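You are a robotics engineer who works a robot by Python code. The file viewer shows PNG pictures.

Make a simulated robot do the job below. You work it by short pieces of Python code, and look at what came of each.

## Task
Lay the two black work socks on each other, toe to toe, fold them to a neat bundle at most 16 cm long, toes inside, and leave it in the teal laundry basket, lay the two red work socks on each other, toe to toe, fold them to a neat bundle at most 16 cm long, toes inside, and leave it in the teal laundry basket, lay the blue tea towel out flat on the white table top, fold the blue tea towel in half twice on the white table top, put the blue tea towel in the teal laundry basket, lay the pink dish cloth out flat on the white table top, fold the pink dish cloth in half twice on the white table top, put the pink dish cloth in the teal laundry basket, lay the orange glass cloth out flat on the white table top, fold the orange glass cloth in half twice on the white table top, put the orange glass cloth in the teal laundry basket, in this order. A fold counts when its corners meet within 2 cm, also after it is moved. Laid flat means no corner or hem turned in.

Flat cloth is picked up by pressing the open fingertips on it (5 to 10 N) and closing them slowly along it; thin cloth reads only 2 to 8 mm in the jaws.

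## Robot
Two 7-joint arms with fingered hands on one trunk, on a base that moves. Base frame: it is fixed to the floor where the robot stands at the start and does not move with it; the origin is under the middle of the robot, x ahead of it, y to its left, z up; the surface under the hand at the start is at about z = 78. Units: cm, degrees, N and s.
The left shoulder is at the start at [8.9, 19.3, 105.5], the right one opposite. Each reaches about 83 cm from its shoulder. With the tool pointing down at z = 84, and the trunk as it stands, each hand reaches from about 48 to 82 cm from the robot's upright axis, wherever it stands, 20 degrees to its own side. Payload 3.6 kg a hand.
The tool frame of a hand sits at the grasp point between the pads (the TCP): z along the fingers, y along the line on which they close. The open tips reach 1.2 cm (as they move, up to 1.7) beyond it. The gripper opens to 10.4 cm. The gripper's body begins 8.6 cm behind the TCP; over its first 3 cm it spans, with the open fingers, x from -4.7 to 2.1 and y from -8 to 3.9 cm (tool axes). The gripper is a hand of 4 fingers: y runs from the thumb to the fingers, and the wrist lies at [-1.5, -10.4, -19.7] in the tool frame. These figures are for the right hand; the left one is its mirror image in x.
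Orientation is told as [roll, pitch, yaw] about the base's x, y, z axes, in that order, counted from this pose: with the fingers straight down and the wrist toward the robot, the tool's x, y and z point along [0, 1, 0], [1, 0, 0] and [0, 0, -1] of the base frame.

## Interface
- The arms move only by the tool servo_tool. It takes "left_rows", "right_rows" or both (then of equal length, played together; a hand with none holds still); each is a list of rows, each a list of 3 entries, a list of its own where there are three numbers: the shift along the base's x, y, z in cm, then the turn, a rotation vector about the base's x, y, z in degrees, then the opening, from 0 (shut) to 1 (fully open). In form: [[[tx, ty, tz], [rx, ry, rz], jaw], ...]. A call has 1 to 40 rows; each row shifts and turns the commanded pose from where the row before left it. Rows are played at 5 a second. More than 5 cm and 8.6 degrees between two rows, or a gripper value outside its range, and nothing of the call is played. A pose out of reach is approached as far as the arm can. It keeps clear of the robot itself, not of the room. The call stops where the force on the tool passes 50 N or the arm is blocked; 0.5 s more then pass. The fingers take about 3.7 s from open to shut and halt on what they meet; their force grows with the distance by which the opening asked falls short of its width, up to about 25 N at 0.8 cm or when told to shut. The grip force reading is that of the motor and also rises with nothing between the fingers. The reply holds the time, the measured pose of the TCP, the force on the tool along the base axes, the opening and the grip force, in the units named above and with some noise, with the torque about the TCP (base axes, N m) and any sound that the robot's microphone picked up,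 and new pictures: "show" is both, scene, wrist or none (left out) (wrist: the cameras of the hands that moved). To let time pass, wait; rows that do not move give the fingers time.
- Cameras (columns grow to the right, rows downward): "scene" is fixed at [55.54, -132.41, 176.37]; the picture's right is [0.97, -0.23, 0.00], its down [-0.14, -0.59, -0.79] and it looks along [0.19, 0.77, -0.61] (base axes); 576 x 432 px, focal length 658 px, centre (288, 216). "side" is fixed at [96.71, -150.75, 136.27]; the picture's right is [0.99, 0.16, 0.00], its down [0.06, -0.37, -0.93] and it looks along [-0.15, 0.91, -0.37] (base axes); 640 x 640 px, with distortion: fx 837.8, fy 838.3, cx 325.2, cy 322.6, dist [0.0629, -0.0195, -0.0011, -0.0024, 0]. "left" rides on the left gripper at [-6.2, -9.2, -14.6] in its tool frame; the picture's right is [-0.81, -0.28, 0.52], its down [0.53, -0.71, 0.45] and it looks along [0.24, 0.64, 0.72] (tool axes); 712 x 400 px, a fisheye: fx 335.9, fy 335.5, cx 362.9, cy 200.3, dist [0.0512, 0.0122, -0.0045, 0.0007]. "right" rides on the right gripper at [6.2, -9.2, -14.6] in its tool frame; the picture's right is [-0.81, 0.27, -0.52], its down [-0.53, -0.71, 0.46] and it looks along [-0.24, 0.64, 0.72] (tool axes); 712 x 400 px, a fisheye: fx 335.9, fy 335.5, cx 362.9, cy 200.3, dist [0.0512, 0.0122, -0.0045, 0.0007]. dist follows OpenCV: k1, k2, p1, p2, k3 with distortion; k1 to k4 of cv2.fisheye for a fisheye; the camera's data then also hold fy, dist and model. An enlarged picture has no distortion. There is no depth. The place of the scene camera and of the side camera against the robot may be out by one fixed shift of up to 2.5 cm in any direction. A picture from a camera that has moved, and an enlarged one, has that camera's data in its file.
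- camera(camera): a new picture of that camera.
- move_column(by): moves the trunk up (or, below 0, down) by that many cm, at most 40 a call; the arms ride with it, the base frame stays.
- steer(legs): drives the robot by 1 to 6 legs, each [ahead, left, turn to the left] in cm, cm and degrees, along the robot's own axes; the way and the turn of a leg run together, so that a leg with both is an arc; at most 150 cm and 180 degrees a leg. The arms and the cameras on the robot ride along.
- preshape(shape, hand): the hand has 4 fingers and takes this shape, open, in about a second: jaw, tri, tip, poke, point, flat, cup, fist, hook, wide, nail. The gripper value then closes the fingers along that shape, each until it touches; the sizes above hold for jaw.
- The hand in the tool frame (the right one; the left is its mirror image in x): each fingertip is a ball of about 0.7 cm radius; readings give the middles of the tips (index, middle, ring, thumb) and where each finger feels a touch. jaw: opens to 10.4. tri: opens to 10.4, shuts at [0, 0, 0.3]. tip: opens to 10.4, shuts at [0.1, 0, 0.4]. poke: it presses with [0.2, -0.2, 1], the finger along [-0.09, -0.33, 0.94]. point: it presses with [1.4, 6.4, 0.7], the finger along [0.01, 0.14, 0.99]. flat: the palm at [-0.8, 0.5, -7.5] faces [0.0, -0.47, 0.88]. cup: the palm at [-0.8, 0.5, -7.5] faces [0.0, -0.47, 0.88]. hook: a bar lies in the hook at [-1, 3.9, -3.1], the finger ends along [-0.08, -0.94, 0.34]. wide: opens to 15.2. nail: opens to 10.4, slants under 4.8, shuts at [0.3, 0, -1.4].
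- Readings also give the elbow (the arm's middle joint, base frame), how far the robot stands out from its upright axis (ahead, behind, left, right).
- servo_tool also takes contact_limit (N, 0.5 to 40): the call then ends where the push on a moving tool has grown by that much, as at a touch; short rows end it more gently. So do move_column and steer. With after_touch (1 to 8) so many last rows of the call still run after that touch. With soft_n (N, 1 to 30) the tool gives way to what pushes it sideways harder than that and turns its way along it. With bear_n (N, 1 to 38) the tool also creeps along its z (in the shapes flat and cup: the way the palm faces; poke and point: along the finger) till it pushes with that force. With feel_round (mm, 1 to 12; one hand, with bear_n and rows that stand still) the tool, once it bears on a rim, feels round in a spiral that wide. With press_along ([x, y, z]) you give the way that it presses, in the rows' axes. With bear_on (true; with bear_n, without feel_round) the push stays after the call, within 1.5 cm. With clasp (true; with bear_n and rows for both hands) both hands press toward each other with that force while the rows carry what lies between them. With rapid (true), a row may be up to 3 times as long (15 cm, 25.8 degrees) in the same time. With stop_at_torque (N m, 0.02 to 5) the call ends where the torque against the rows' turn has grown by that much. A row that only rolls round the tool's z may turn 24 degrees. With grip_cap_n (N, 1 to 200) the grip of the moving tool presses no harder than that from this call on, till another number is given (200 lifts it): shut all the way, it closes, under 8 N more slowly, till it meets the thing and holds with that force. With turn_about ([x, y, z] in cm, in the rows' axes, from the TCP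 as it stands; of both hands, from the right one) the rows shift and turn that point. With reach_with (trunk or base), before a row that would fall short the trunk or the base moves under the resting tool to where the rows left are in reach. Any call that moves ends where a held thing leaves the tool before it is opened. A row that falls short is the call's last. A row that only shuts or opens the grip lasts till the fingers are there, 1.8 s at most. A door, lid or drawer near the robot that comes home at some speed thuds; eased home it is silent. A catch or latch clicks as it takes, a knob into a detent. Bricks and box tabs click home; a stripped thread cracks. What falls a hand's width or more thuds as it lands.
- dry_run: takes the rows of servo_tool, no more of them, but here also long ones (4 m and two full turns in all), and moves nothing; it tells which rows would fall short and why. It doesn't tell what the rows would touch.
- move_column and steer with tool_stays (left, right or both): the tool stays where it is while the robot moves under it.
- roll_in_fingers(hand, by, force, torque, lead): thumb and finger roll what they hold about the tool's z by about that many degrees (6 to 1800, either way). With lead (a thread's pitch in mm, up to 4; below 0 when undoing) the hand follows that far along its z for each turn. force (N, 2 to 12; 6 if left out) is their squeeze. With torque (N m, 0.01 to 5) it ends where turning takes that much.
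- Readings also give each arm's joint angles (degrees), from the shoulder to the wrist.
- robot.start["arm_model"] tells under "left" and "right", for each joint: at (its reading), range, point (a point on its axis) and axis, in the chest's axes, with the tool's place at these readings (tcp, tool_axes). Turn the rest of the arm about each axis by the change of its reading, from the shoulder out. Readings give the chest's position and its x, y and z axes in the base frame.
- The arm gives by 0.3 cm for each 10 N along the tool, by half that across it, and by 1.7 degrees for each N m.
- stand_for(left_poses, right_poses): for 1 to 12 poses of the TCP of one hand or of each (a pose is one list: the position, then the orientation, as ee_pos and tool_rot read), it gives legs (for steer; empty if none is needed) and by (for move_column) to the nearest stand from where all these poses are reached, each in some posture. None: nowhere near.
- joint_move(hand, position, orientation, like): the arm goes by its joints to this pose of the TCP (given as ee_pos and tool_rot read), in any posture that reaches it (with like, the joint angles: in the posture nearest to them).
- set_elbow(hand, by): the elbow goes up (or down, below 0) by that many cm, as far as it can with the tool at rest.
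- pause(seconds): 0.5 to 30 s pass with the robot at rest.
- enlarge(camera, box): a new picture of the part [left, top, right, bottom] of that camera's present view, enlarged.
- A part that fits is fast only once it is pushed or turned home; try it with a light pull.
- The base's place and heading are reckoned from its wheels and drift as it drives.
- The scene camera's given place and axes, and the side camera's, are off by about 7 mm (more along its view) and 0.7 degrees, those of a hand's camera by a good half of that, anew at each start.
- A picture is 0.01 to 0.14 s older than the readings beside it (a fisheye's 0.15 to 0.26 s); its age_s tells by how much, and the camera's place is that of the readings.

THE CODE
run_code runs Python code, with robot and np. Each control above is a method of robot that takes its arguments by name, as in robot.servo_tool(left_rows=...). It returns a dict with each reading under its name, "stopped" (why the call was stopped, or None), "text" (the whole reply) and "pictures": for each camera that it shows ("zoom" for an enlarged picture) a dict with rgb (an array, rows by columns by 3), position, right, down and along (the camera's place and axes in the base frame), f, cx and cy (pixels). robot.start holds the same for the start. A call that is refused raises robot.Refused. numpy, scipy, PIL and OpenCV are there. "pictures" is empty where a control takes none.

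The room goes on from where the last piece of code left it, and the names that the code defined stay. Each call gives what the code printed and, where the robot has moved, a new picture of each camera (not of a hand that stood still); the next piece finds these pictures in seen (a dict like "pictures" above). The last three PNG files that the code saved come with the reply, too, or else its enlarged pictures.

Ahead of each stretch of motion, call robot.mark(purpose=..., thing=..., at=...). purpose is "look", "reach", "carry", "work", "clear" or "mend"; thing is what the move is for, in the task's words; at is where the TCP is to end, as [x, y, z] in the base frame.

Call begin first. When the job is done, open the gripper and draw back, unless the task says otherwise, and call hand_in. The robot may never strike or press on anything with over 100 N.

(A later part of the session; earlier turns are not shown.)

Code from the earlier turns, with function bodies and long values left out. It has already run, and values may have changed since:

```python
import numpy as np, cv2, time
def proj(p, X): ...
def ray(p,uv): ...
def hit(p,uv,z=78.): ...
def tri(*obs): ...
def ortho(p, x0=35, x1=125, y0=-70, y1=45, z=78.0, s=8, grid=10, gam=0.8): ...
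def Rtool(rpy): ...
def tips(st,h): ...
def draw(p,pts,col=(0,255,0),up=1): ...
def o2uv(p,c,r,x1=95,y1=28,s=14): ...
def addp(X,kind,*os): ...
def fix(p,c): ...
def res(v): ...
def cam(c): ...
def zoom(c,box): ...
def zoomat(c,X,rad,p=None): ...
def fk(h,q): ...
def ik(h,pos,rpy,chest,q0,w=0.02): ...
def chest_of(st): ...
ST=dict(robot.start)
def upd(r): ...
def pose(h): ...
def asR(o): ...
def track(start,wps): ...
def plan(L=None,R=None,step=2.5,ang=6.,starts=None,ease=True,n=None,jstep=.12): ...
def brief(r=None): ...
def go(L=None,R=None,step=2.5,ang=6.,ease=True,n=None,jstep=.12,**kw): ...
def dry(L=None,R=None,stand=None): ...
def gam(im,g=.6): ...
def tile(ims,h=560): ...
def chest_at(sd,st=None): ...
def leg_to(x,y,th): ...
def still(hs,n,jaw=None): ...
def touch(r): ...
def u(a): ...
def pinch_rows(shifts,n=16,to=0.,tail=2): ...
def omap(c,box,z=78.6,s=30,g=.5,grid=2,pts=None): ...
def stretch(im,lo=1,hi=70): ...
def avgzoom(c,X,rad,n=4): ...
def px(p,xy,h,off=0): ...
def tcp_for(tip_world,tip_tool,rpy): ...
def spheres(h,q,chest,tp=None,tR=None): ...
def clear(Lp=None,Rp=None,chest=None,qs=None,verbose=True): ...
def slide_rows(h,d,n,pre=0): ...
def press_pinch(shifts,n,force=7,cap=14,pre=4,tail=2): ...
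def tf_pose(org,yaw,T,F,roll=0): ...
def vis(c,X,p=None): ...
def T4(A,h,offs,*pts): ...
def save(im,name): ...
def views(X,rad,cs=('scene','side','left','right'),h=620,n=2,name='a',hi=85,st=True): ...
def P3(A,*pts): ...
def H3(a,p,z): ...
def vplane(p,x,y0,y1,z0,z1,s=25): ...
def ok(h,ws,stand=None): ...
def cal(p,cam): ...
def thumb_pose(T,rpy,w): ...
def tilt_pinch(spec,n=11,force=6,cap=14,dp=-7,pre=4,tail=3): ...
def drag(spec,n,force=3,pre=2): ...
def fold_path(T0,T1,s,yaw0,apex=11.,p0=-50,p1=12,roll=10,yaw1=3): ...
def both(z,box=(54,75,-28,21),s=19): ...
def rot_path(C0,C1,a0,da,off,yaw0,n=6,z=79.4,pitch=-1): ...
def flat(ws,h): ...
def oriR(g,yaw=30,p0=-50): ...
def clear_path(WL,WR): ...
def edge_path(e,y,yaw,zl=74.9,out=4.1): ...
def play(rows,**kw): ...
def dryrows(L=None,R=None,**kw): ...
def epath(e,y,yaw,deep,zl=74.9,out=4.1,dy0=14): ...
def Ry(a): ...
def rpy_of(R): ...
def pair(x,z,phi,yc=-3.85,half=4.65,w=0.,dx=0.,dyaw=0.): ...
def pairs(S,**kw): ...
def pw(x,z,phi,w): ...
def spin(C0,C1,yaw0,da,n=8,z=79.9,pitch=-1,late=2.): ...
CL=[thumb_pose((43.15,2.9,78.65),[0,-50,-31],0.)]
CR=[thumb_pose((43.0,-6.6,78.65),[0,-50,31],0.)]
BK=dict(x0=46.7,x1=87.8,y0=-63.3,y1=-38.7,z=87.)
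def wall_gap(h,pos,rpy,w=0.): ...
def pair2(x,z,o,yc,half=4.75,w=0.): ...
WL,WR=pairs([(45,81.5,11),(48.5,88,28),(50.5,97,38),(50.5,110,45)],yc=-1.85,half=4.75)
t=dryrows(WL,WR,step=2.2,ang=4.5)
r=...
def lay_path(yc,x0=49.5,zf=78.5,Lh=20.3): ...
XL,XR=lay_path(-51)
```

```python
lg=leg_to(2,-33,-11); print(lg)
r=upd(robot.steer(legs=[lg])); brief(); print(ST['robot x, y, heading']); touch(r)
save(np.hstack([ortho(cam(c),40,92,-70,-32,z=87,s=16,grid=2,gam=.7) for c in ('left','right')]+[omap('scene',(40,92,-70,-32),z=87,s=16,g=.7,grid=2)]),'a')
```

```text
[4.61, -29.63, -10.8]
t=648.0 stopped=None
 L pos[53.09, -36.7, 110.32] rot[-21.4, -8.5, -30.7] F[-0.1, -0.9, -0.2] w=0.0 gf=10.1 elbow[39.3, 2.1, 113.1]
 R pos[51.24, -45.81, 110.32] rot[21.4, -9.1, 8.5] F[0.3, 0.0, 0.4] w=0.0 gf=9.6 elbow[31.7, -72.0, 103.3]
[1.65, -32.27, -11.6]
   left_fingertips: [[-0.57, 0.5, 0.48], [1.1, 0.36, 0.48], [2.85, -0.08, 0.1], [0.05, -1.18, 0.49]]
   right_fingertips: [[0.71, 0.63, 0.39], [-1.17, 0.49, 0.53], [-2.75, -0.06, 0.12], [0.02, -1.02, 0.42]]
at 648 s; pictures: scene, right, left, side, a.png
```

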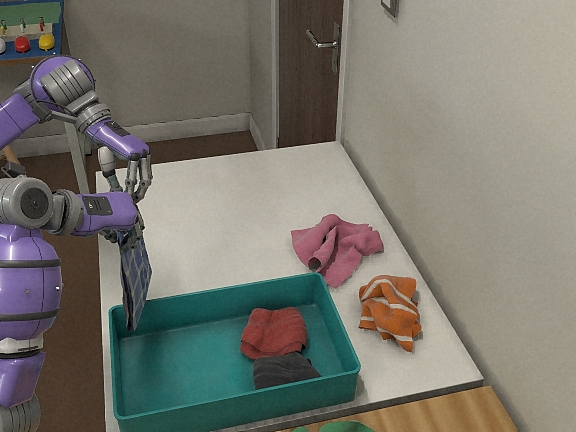

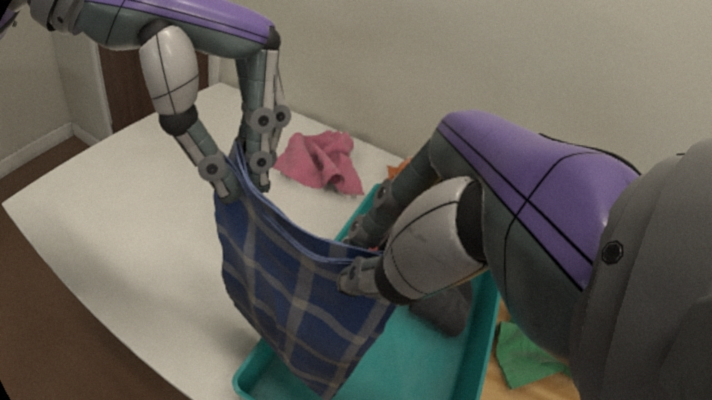

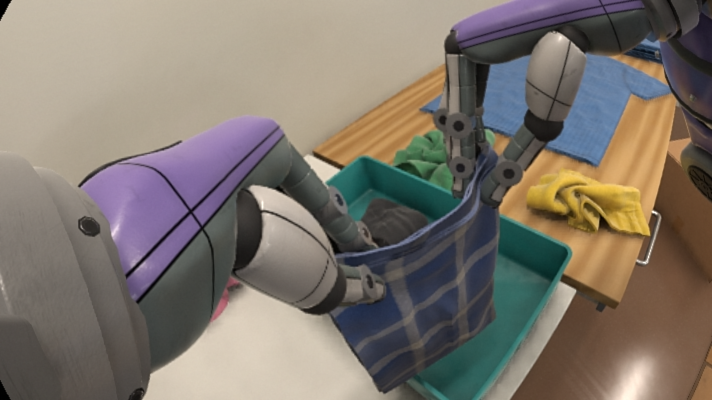

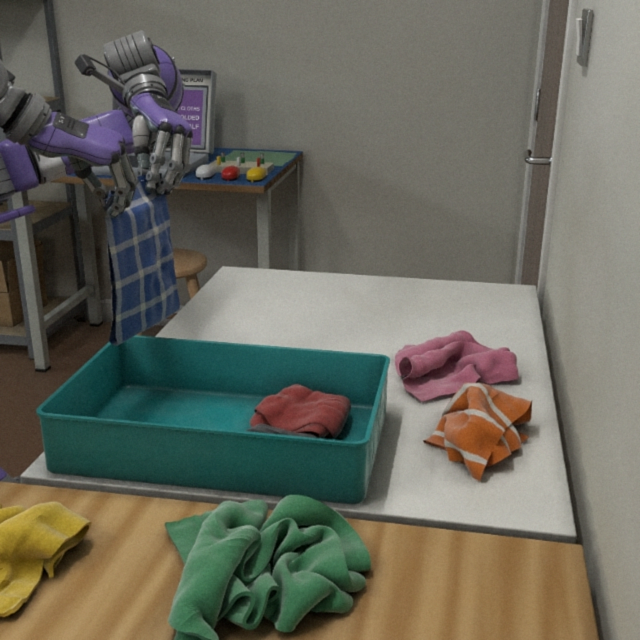

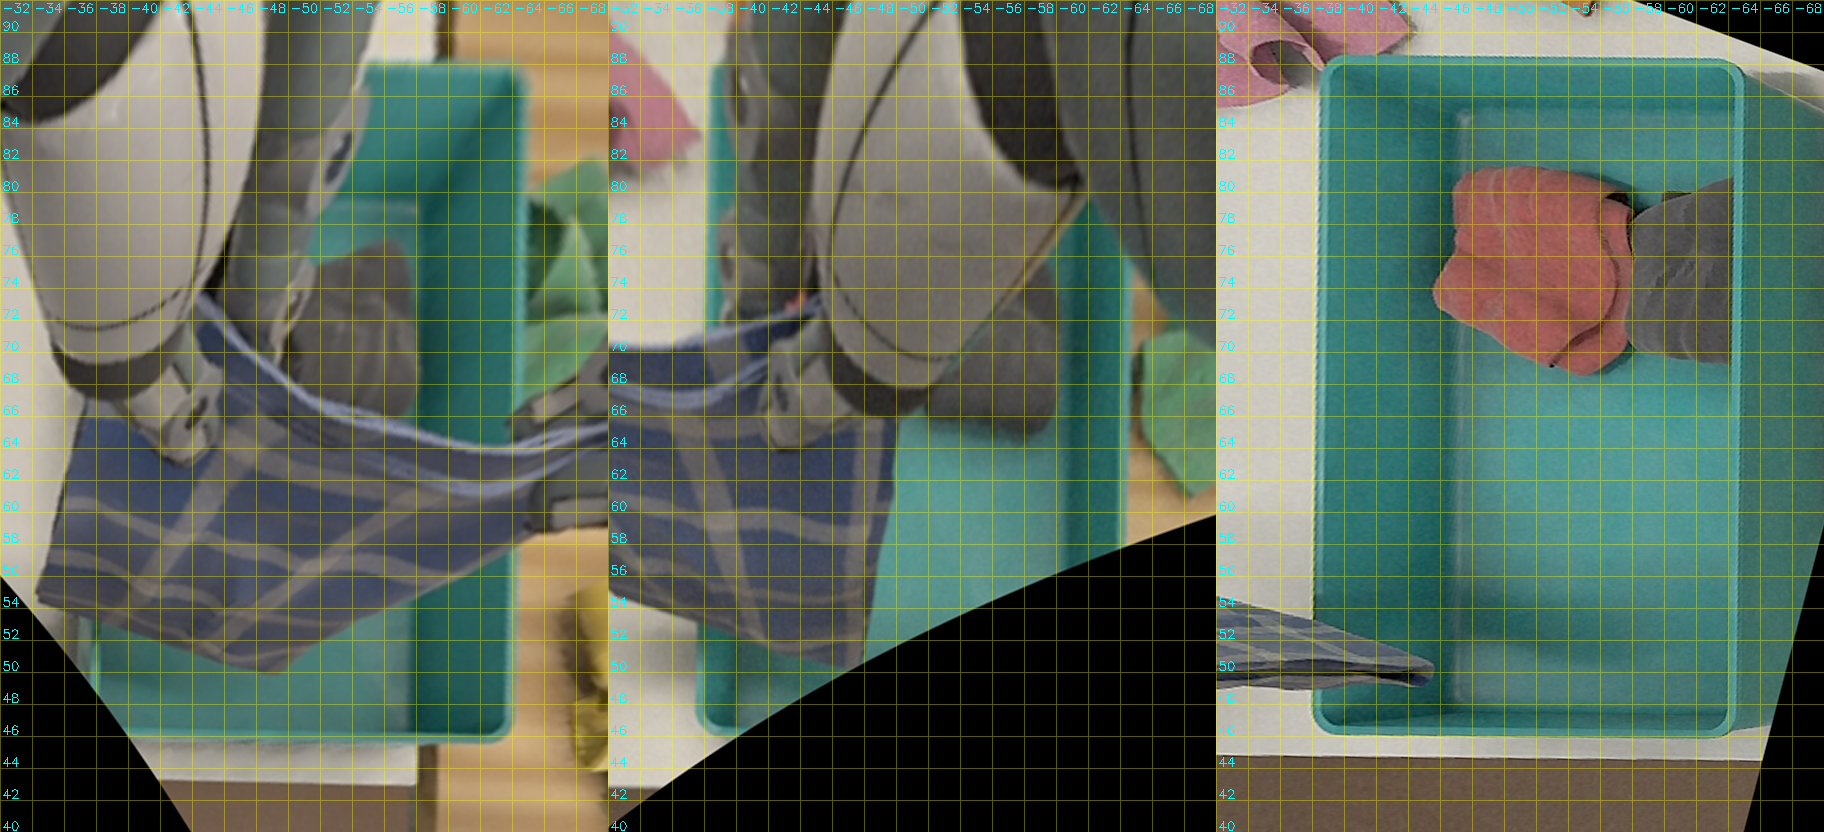

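```python
def pairs2(S,yc,**kw):
    P=[pair2(x,z,o,yc,**kw) for x,z,o in S]; return [p[0] for p in P],[p[1] for p in P]
WL,WR=pairs2([(49.6,109.5,[21,-9,20]),(49.0,105,[21,-8,20]),(48.9,99.0,[21,-5,20])],-51,half=4.7)
t=dryrows(WL,WR,step=1.3,ang=3); print(t)
if 'every row' in t:
    r=go(L=WL,R=WR,step=1.3,ang=3); touch(r)
    A=views([52,-51,86],13,name='b',st=False)
```

```text
N=18 every row is in reach
t=652.2 stopped=None
 L pos[49.65, -46.44, 99.29] rot[-20.8, -5.2, -20.1] F[0.0, 0.1, -0.3] w=0.0 gf=9.7 elbow[43.6, -5.9, 112.1]
 R pos[49.6, -55.52, 99.28] rot[21.1, -5.1, 20.0] F[0.0, -0.7, -0.6] w=0.0 gf=9.5 elbow[23.69, -77.4, 95.29]
   left_fingertips: [[-0.57, 0.5, 0.48], [1.1, 0.36, 0.48], [2.85, -0.08, 0.1], [0.05, -1.18, 0.49]]
   right_fingertips: [[0.71, 0.63, 0.39], [-1.17, 0.49, 0.53], [-2.75, -0.06, 0.12], [0.02, -1.02, 0.42]]
at 652 s; pictures: scene, right, left, side, b.png
```

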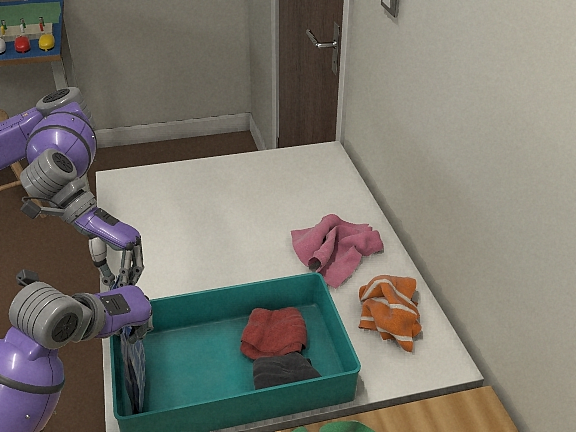

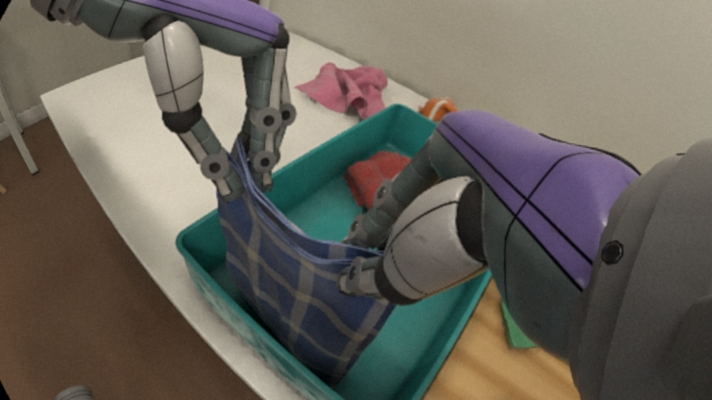

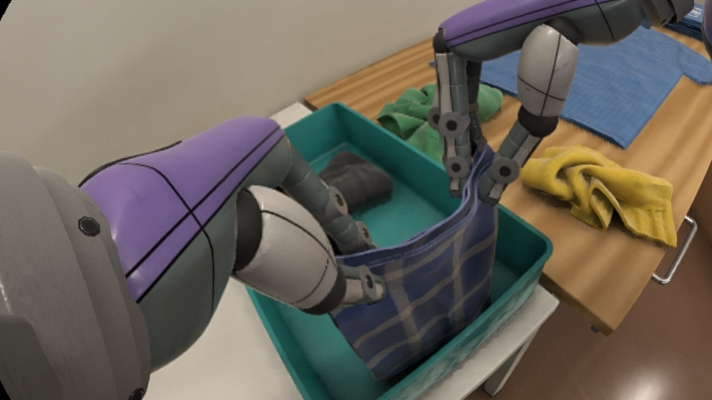

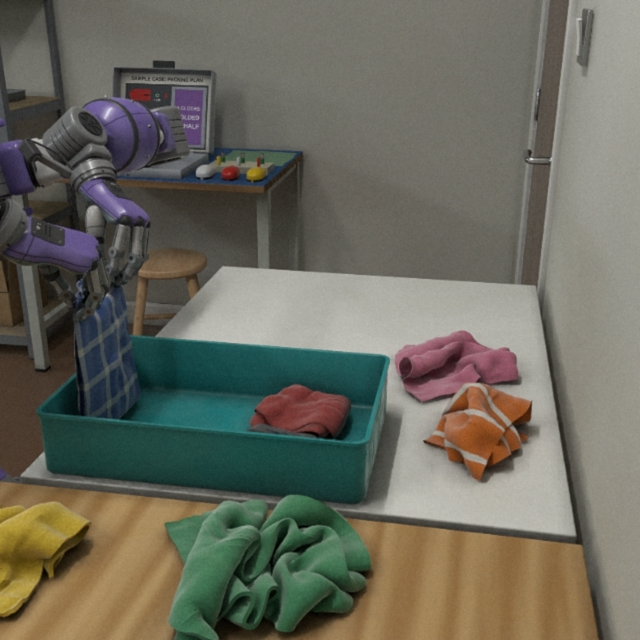

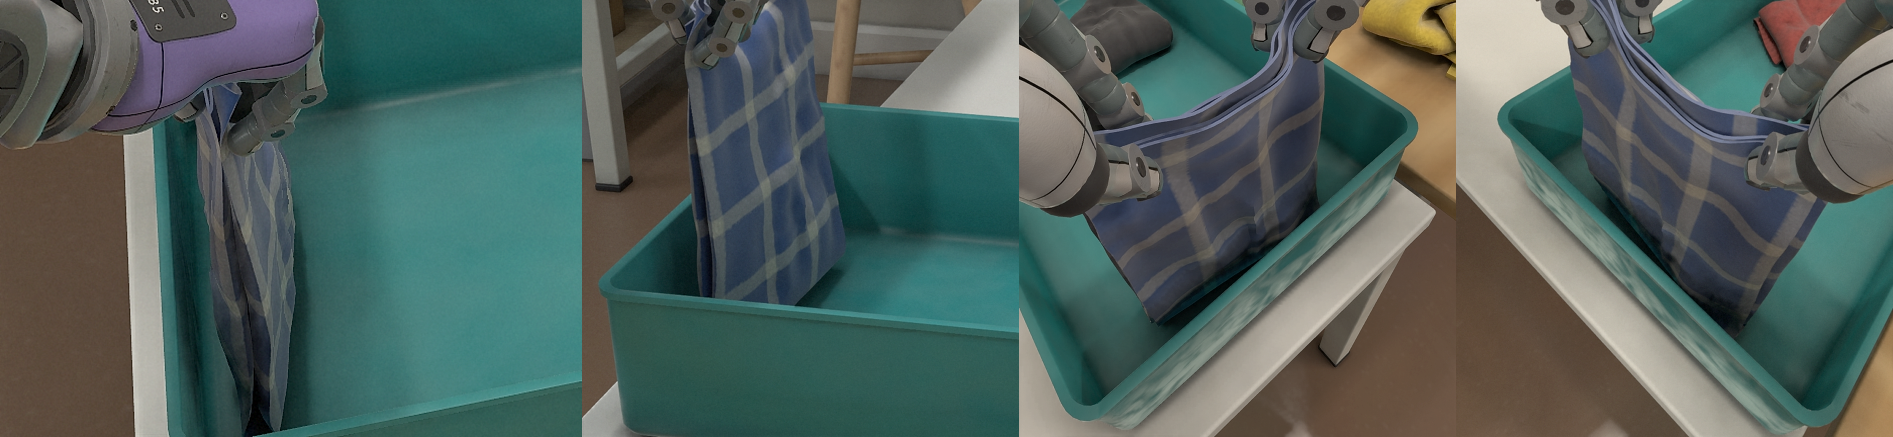

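```python
WL,WR=pairs2([(50.6,97.3,[21,-2,20]),(53.5,94.3,[21,2,20]),(57.7,90.8,[22,7,20]),(62,87.3,[22,12,20]),(65.3,84.4,[22,15,20])],-51.1,half=4.7)
t=dryrows(WL,WR,step=1.3,ang=3); print(t); print([wall_gap(h,w[-1][0],w[-1][1]) for h,w in (('left',WL),('right',WR))])
if 'every row' in t:
    r=go(L=WL,R=WR,step=1.3,ang=3); touch(r)
    A=views([60,-51,81],14,name='b',st=False)
    save(both(79.3,(44,76,-66,-36),s=26),'a')
```

```text
N=19 every row is in reach
[(2.9, 'ringknuckle', 'y1'), (2.7, 'ringknuckle', 'y0')]
t=656.7 stopped=None
 L pos[66.03, -46.6, 84.48] rot[-22.0, 15.1, -19.9] F[-0.2, -1.1, 0.0] w=0.0 gf=9.3 elbow[45.7, -14.0, 104.0]
 R pos[66.04, -55.64, 84.53] rot[21.7, 15.0, 20.0] F[0.4, 0.7, -0.6] w=0.0 gf=10.2 elbow[35.3, -64.6, 99.8]
   left_fingertips: [[-0.57, 0.5, 0.48], [1.1, 0.36, 0.48], [2.85, -0.08, 0.1], [0.02, -1.31, 0.43]]
   right_fingertips: [[0.71, 0.63, 0.39], [-1.17, 0.49, 0.53], [-2.75, -0.06, 0.12], [0.02, -1.02, 0.42]]
at 657 s; pictures: scene, right, left, side, b.png, a.png
```

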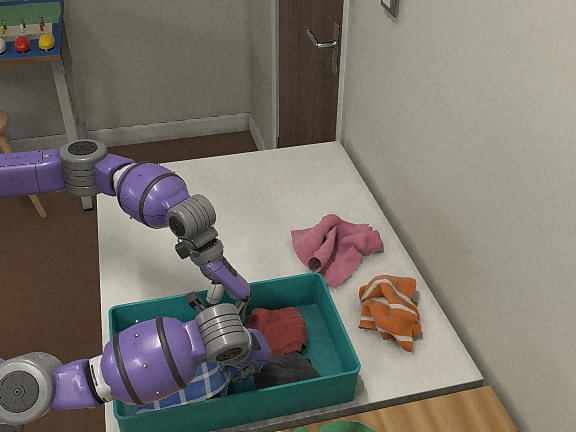

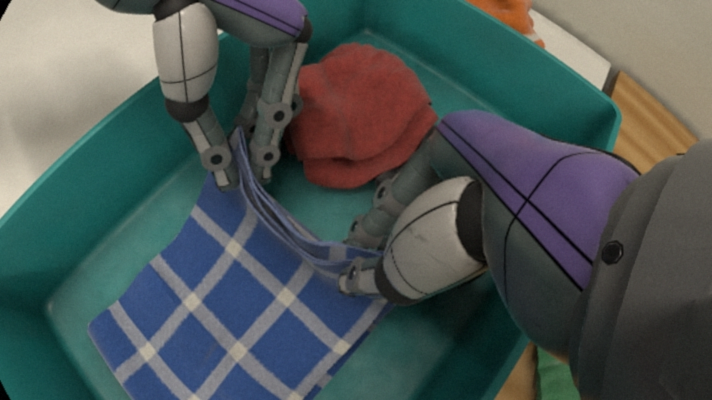

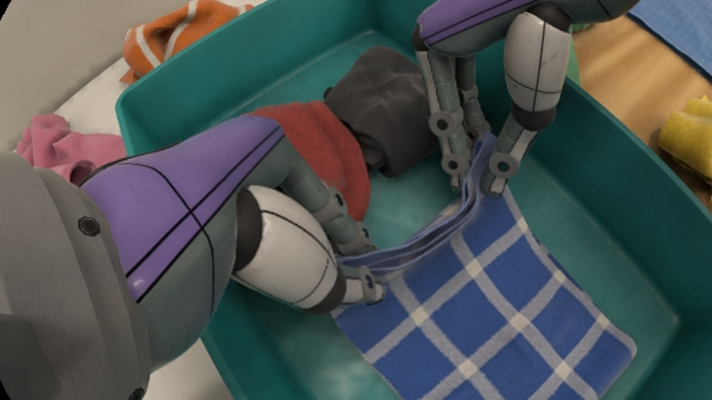

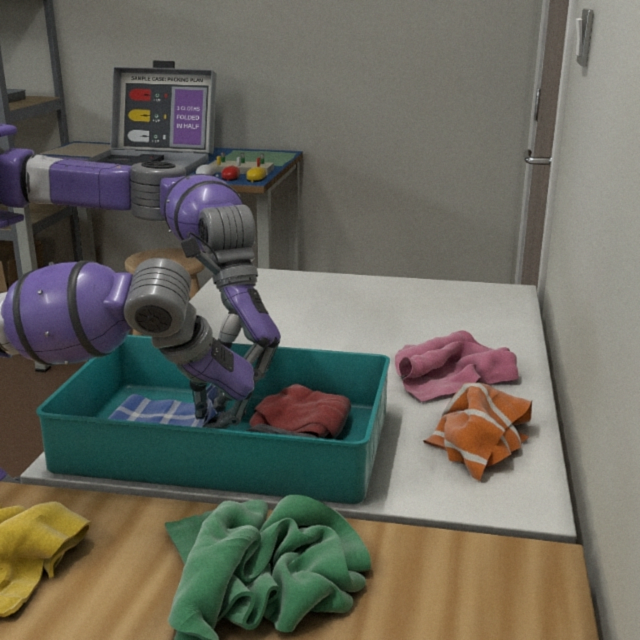

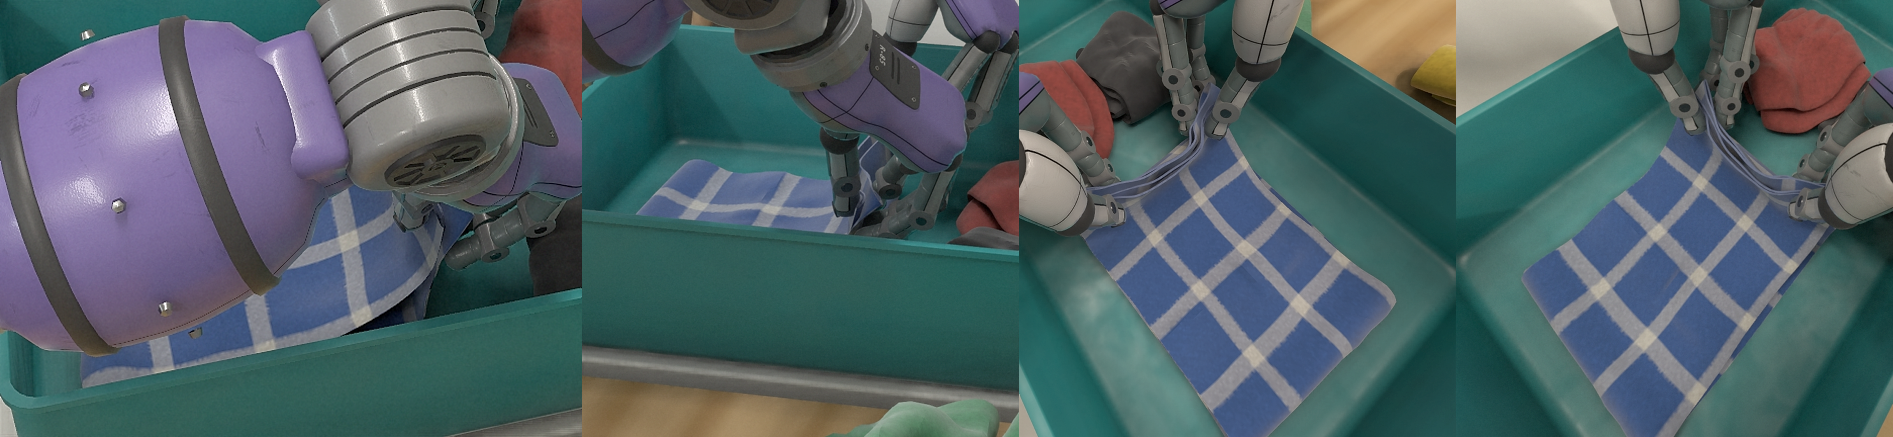

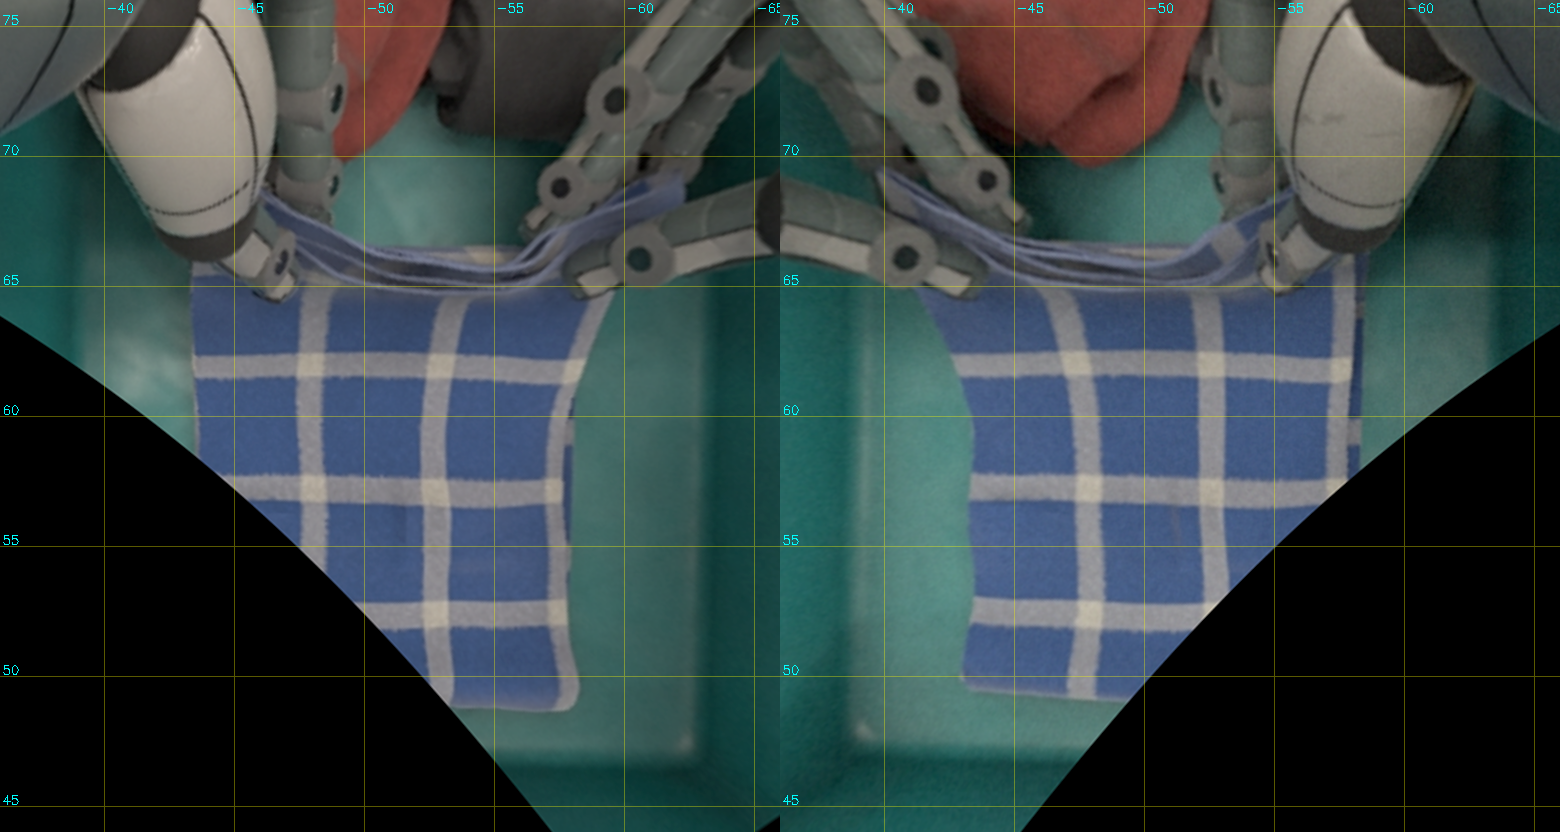

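```python
brief()
A=views((62,-51,81),20,cs=('scene','side'),name='a')
A2=views((66,-51,82),12,cs=('left','right'),name='b')
```

```text
t=656.7 stopped=None
 L pos[66.03, -46.6, 84.48] rot[-22.0, 15.1, -19.9] F[-0.2, -1.1, 0.0] w=0.0 gf=9.3 elbow[45.7, -14.0, 104.0]
 R pos[66.04, -55.64, 84.53] rot[21.7, 15.0, 20.0] F[0.4, 0.7, -0.6] w=0.0 gf=10.2 elbow[35.3, -64.6, 99.8]
at 657 s; pictures: a.png, b.png
```

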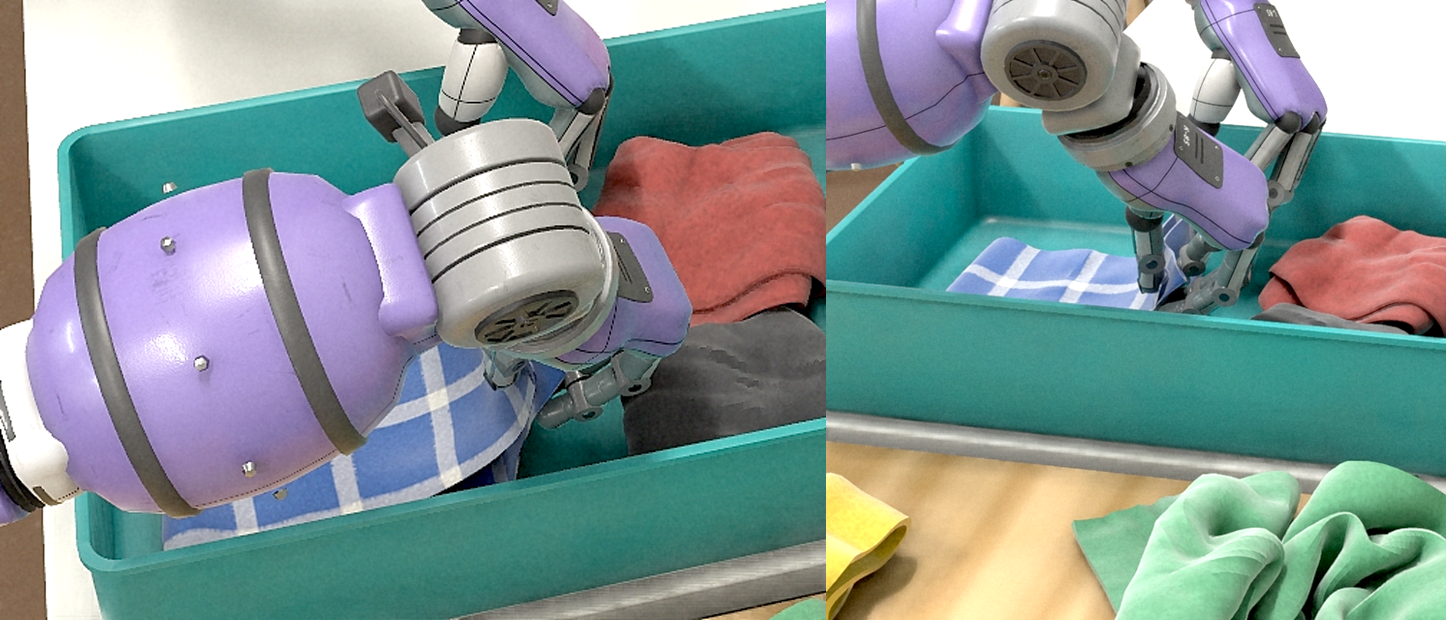

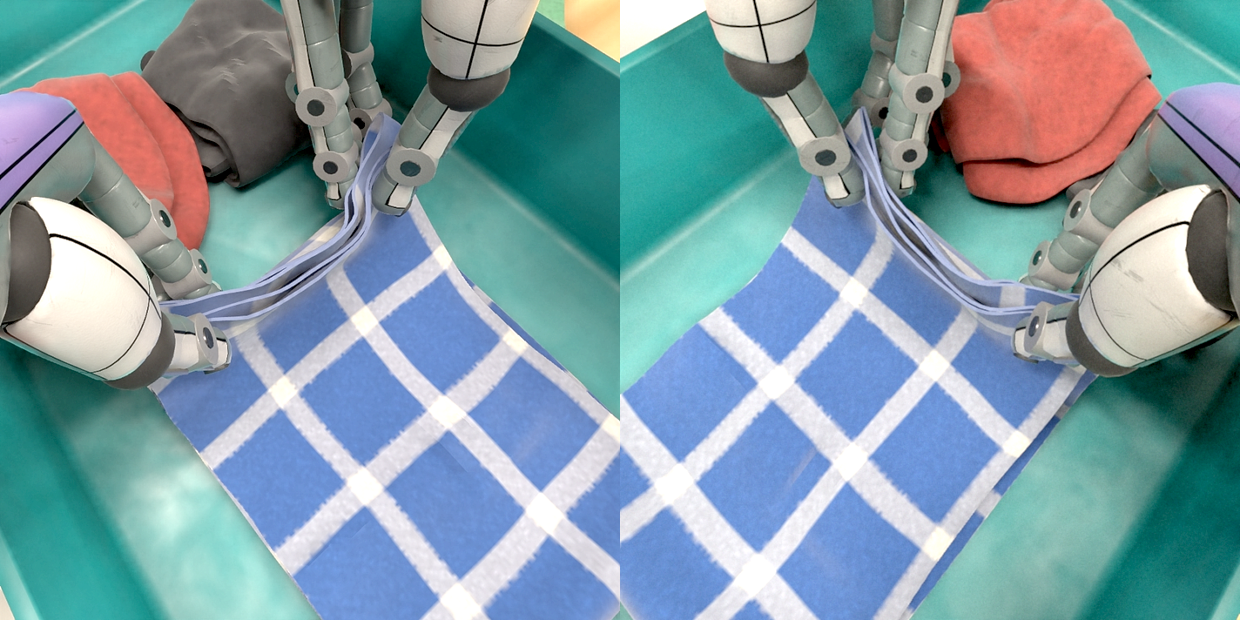

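```python
def fingers(h,pos,rpy,w):
    m=1 if h=='right' else -1; R=asR(rpy)
    return (np.array(pos)+(np.array([[.6,.7+w/2,.4],[-1.1,.7+w/2,.4],[-2.75,.8+w/2,0],[0,-.8-w/2,.3],[-3.1,3+w*.3,-3.4]])*[m,1,1])@R.T).round(1)
for (x,z,o,w) in [(67.1,83.3,[22,15,20],0),(67.3,83.3,[22,4,20],3.0),(67.5,83.3,[22,-2,20],3.4)]:
    P=pair2(x,z,o,-51.1,half=4.7,w=w)
    for h,p in zip(('left','right'),P):
        print(h,fingers(h,p[0],p[1],w).tolist(),wall_gap(h,p[0],p[1],w))
    clear((P[0][0],P[0][1]),(P[1][0],P[1][1]))
WL,WR=pairs2([(67.1,83.3,[22,15,20])],-51.1,half=4.7)
a,b=pairs2([(67.3,83.3,[22,4,20])],-51.1,half=4.7,w=3.0)
print(dryrows(WL+a,WR+b,step=1.))
```

```text
left [[68.2, -47.5, 83.0], [68.6, -45.9, 82.4], [69.2, -44.3, 82.2], [67.0, -46.4, 83.3], [72.5, -43.8, 84.5]] (2.3, 'ringknuckle', 'y1')
right [[68.2, -54.7, 83.0], [68.6, -56.3, 82.4], [69.2, -57.9, 82.2], [67.0, -55.8, 83.3], [72.5, -58.4, 84.5]] (2.1, 'ringknuckle', 'y0')
gap (3.5, 'fingers', 'fingers') lowest (84.9, 'right', 'knuckle') err 0.0 0.07
left [[71.3, -48.5, 83.1], [71.8, -47.0, 82.5], [72.4, -45.4, 82.2], [67.2, -46.4, 83.3], [74.7, -44.6, 85.1]] (2.8, 'palm', 'y1')
right [[71.3, -53.7, 83.1], [71.8, -55.2, 82.5], [72.4, -56.8, 82.2], [67.2, -55.8, 83.3], [74.7, -57.6, 85.1]] (2.6, 'ringknuckle', 'y0')
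gap (3.0, 'fingers', 'fingers') lowest (85.7, 'right', 'knuckle') err 0.0 0.0
left [[71.8, -48.6, 83.6], [72.4, -47.1, 82.9], [73.1, -45.6, 82.7], [67.5, -46.4, 83.3], [75.0, -44.6, 85.8]] (2.7, 'palm', 'y1')
right [[71.8, -53.6, 83.6], [72.4, -55.1, 82.9], [73.1, -56.6, 82.7], [67.5, -55.8, 83.3], [75.0, -57.6, 85.8]] (2.6, 'palm', 'y0')
gap (3.5, 'fingers', 'fingers') lowest (86.7, 'right', 'knuckle') err 0.0 0.0
N=7 every row is in reach
at 657 s; pictures: scene, side
```

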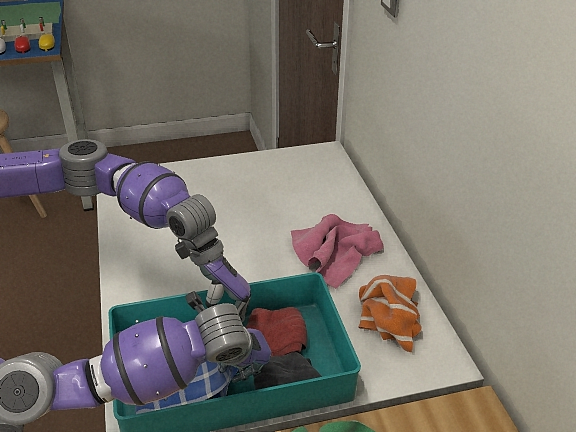

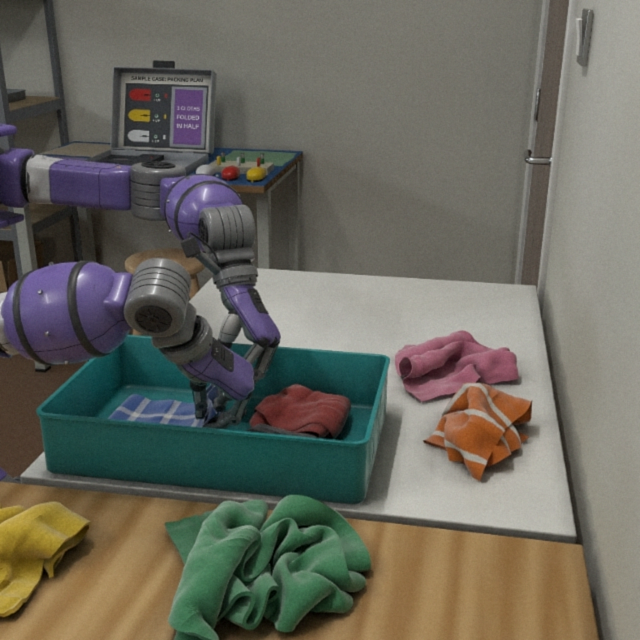

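```python
robot.mark(purpose='carry',thing='blue tea towel',at=[68,-46.5,83.3])
WL,WR=pairs2([(67.0,83.3,[22,15,20])],-51.1,half=4.7)
a,b=pairs2([(67.2,83.3,[22,9,20])],-51.1,half=4.7,w=1.8)
c,d=pairs2([(67.5,83.3,[22,0,20])],-51.1,half=4.7,w=3.4)
r=go(WL,WR,step=.7)
r=go(a+c,b+d,step=.7,jstep=.05,ang=3.); touch(r)
A=views((62,-51,81),20,cs=('scene','side'),name='a')
A2=views((66,-51,82),12,cs=('left','right'),name='b')
```

```text
t=658.2 stopped=None
 L pos[67.76, -46.58, 83.4] rot[-22.0, 15.1, -19.9] F[-0.3, -1.2, -0.1] w=0.0 gf=9.8 elbow[45.7, -15.4, 103.4]
 R pos[67.67, -55.63, 83.25] rot[22.1, 15.2, 20.0] F[0.4, 0.8, -0.4] w=0.0 gf=10.4 elbow[37.5, -59.0, 105.2]
t=660.5 stopped=None
 L pos[69.81, -47.13, 83.54] rot[-22.0, -0.1, -20.1] F[0.2, 0.6, 0.3] w=3.38 gf=0.2 elbow[45.5, -12.3, 102.8]
 R pos[70.01, -55.15, 83.6] rot[22.4, 0.1, 20.0] F[0.1, -0.8, -0.4] w=3.29 gf=0.0 elbow[34.6, -65.0, 97.6]
   left_fingertips: [[-0.59, 2.4, 0.41], [1.12, 2.38, 0.41], [2.81, 2.56, 0.02], [-0.1, -2.46, 0.24]]
   right_fingertips: [[0.6, 2.38, 0.44], [-1.11, 2.44, 0.42], [-2.86, 2.37, -0.04], [0.0, -2.46, 0.32]]
at 661 s; pictures: scene, right, left, side, a.png, b.png
```

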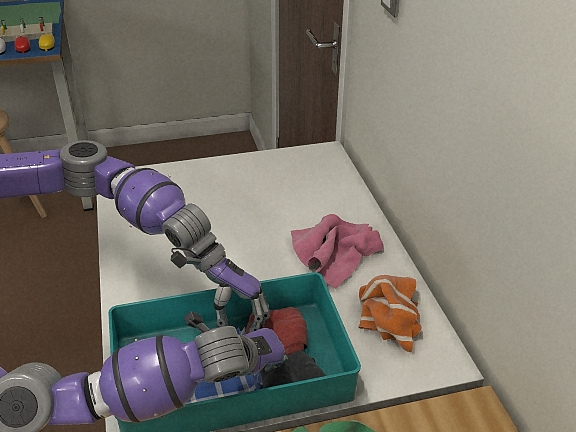

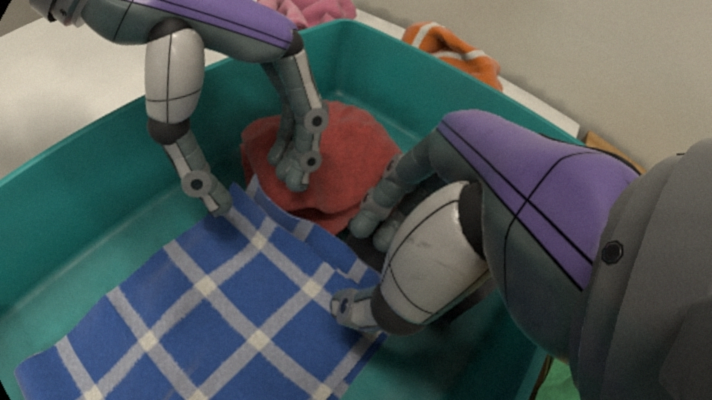

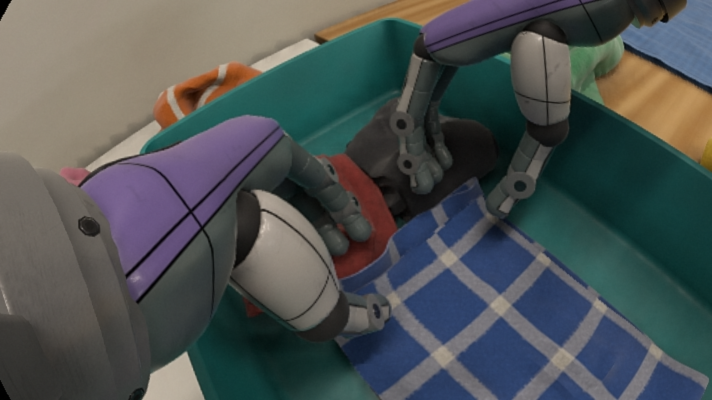

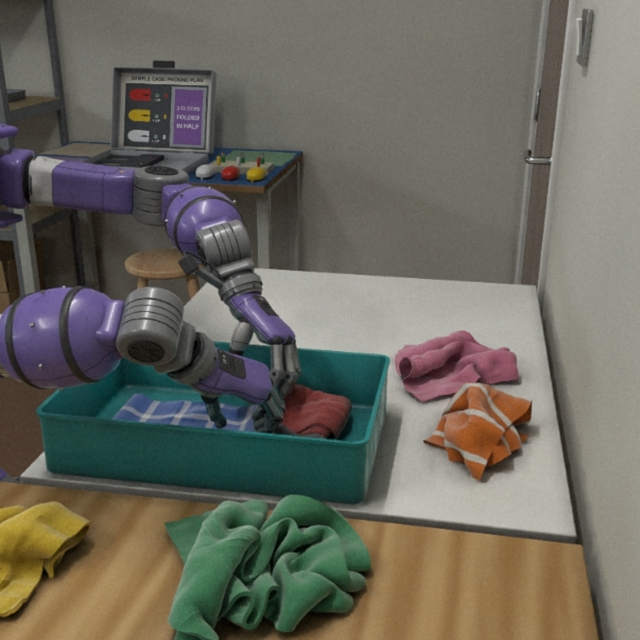

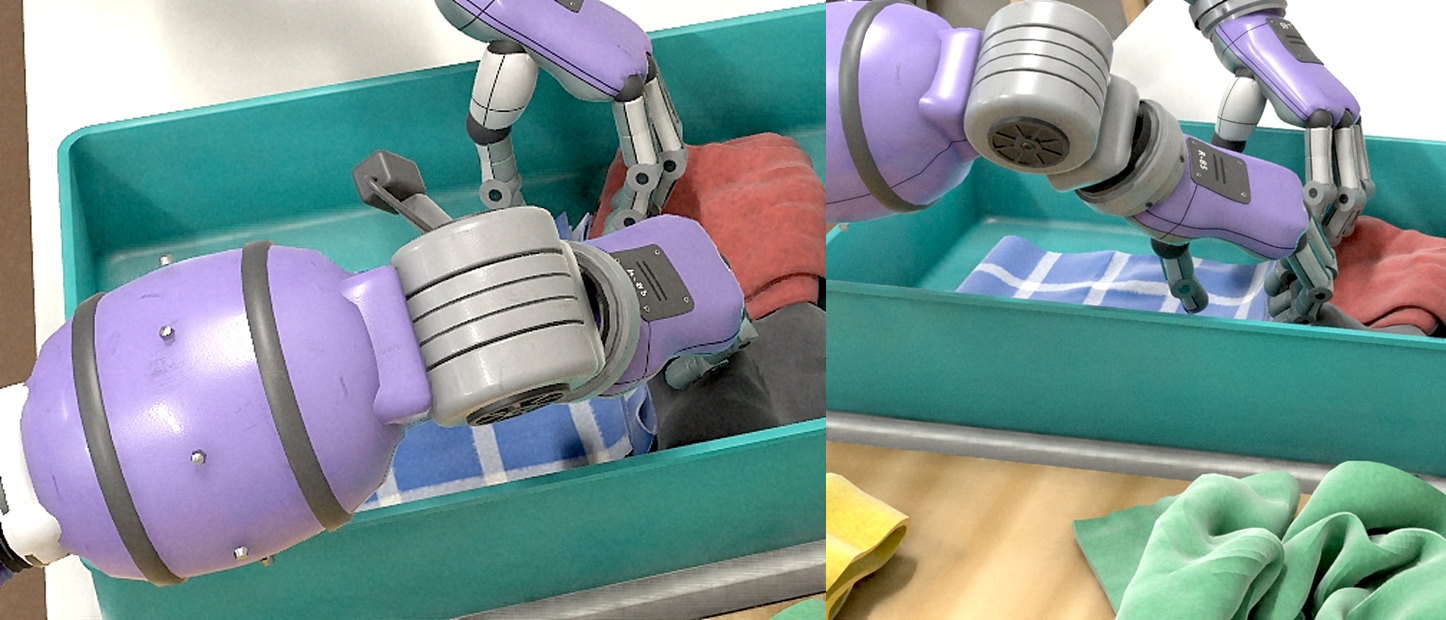

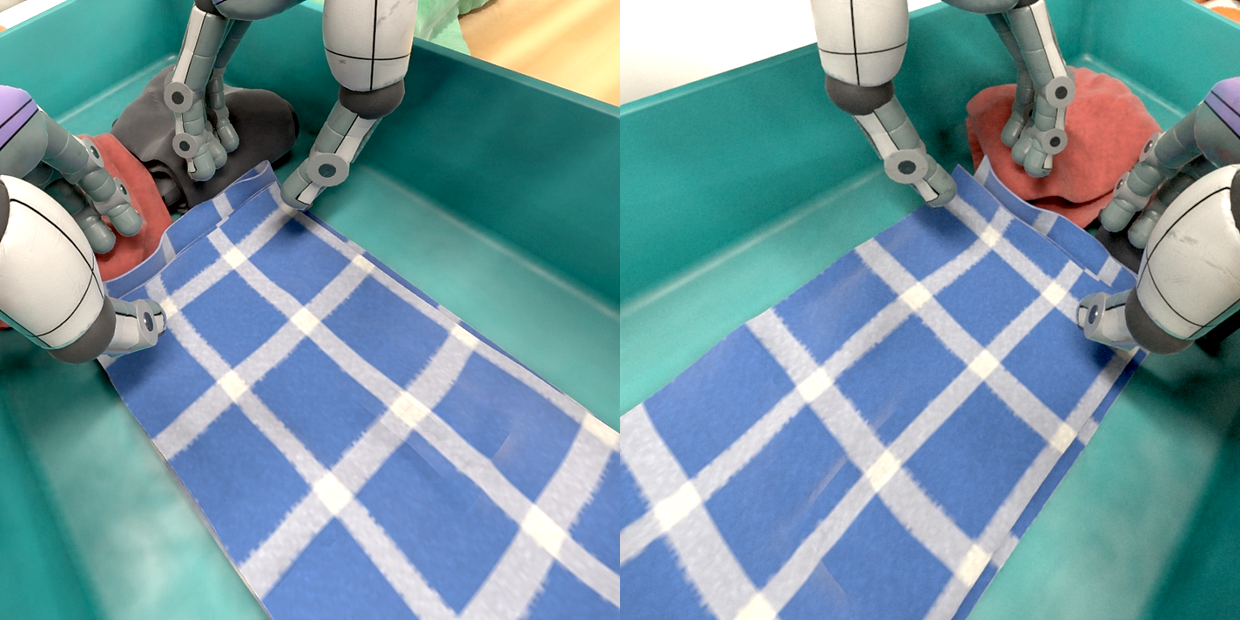

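```python
A=views((70,-44.5,81),4.5,cs=('scene','left','right'),name='a',n=3,hi=97)
A2=views((70,-57,81),4.5,cs=('scene','left','right'),name='b',n=3,hi=97)
```

```text
at 661 s; pictures: a.png, b.png
```

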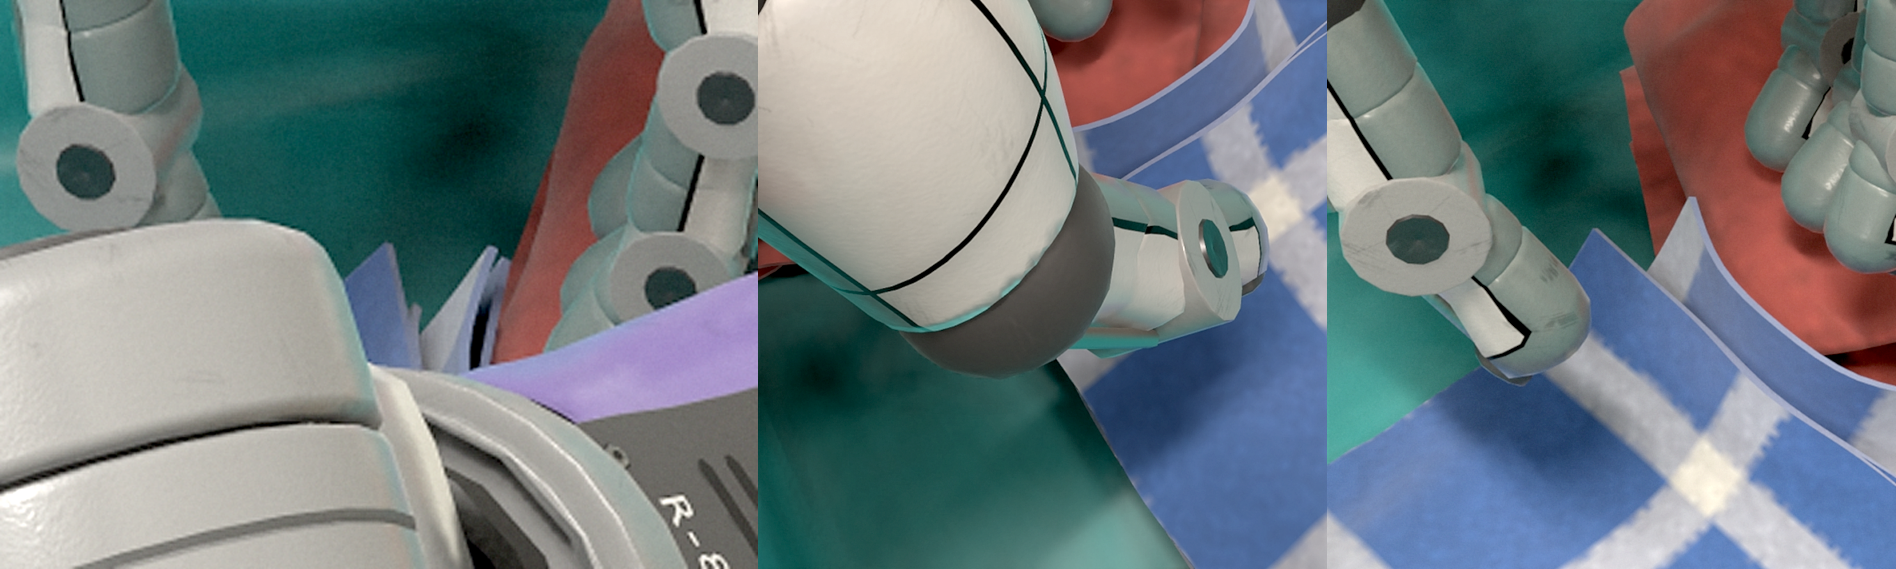

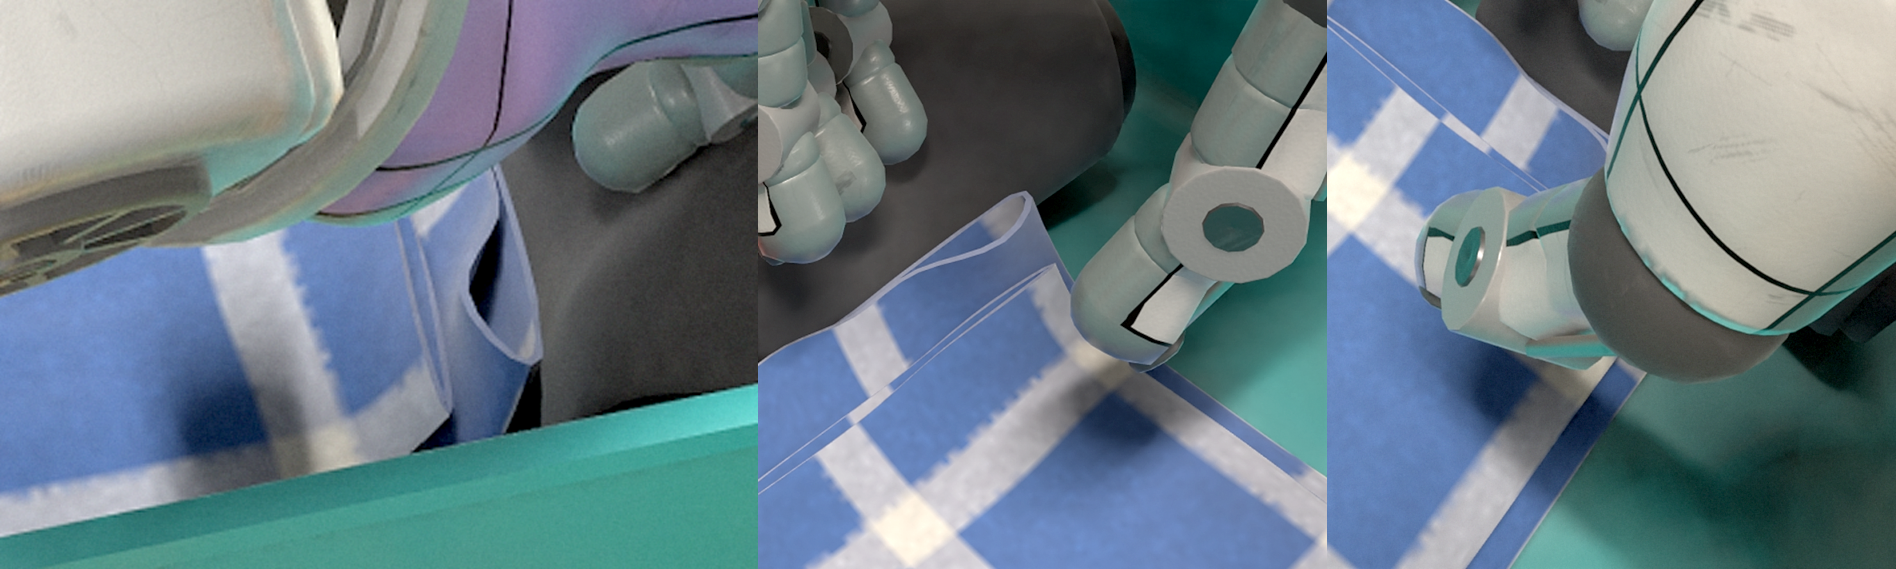

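```python
c1=P3(A,(387,243),None,(1595,230)); c3=P3(A,(492,246),None,(1693,198)); print(c1,c3)
d1=P3(A2,(449,412),(1057,264),None); d3=P3(A2,(535,362),(1028,193),None); print(d1,d3)
```

```text
(array([ 70.3 , -43.31,  80.44]), [0.12, 0.12]) (array([ 71.29, -44.78,  81.65]), [0.11, 0.11])
(array([ 70.4 , -58.23,  79.64]), [0.15, 0.15]) (array([ 71.43, -58.48,  80.56]), [0.18, 0.18])
at 661 s; pictures: none, as the robot has not moved
```

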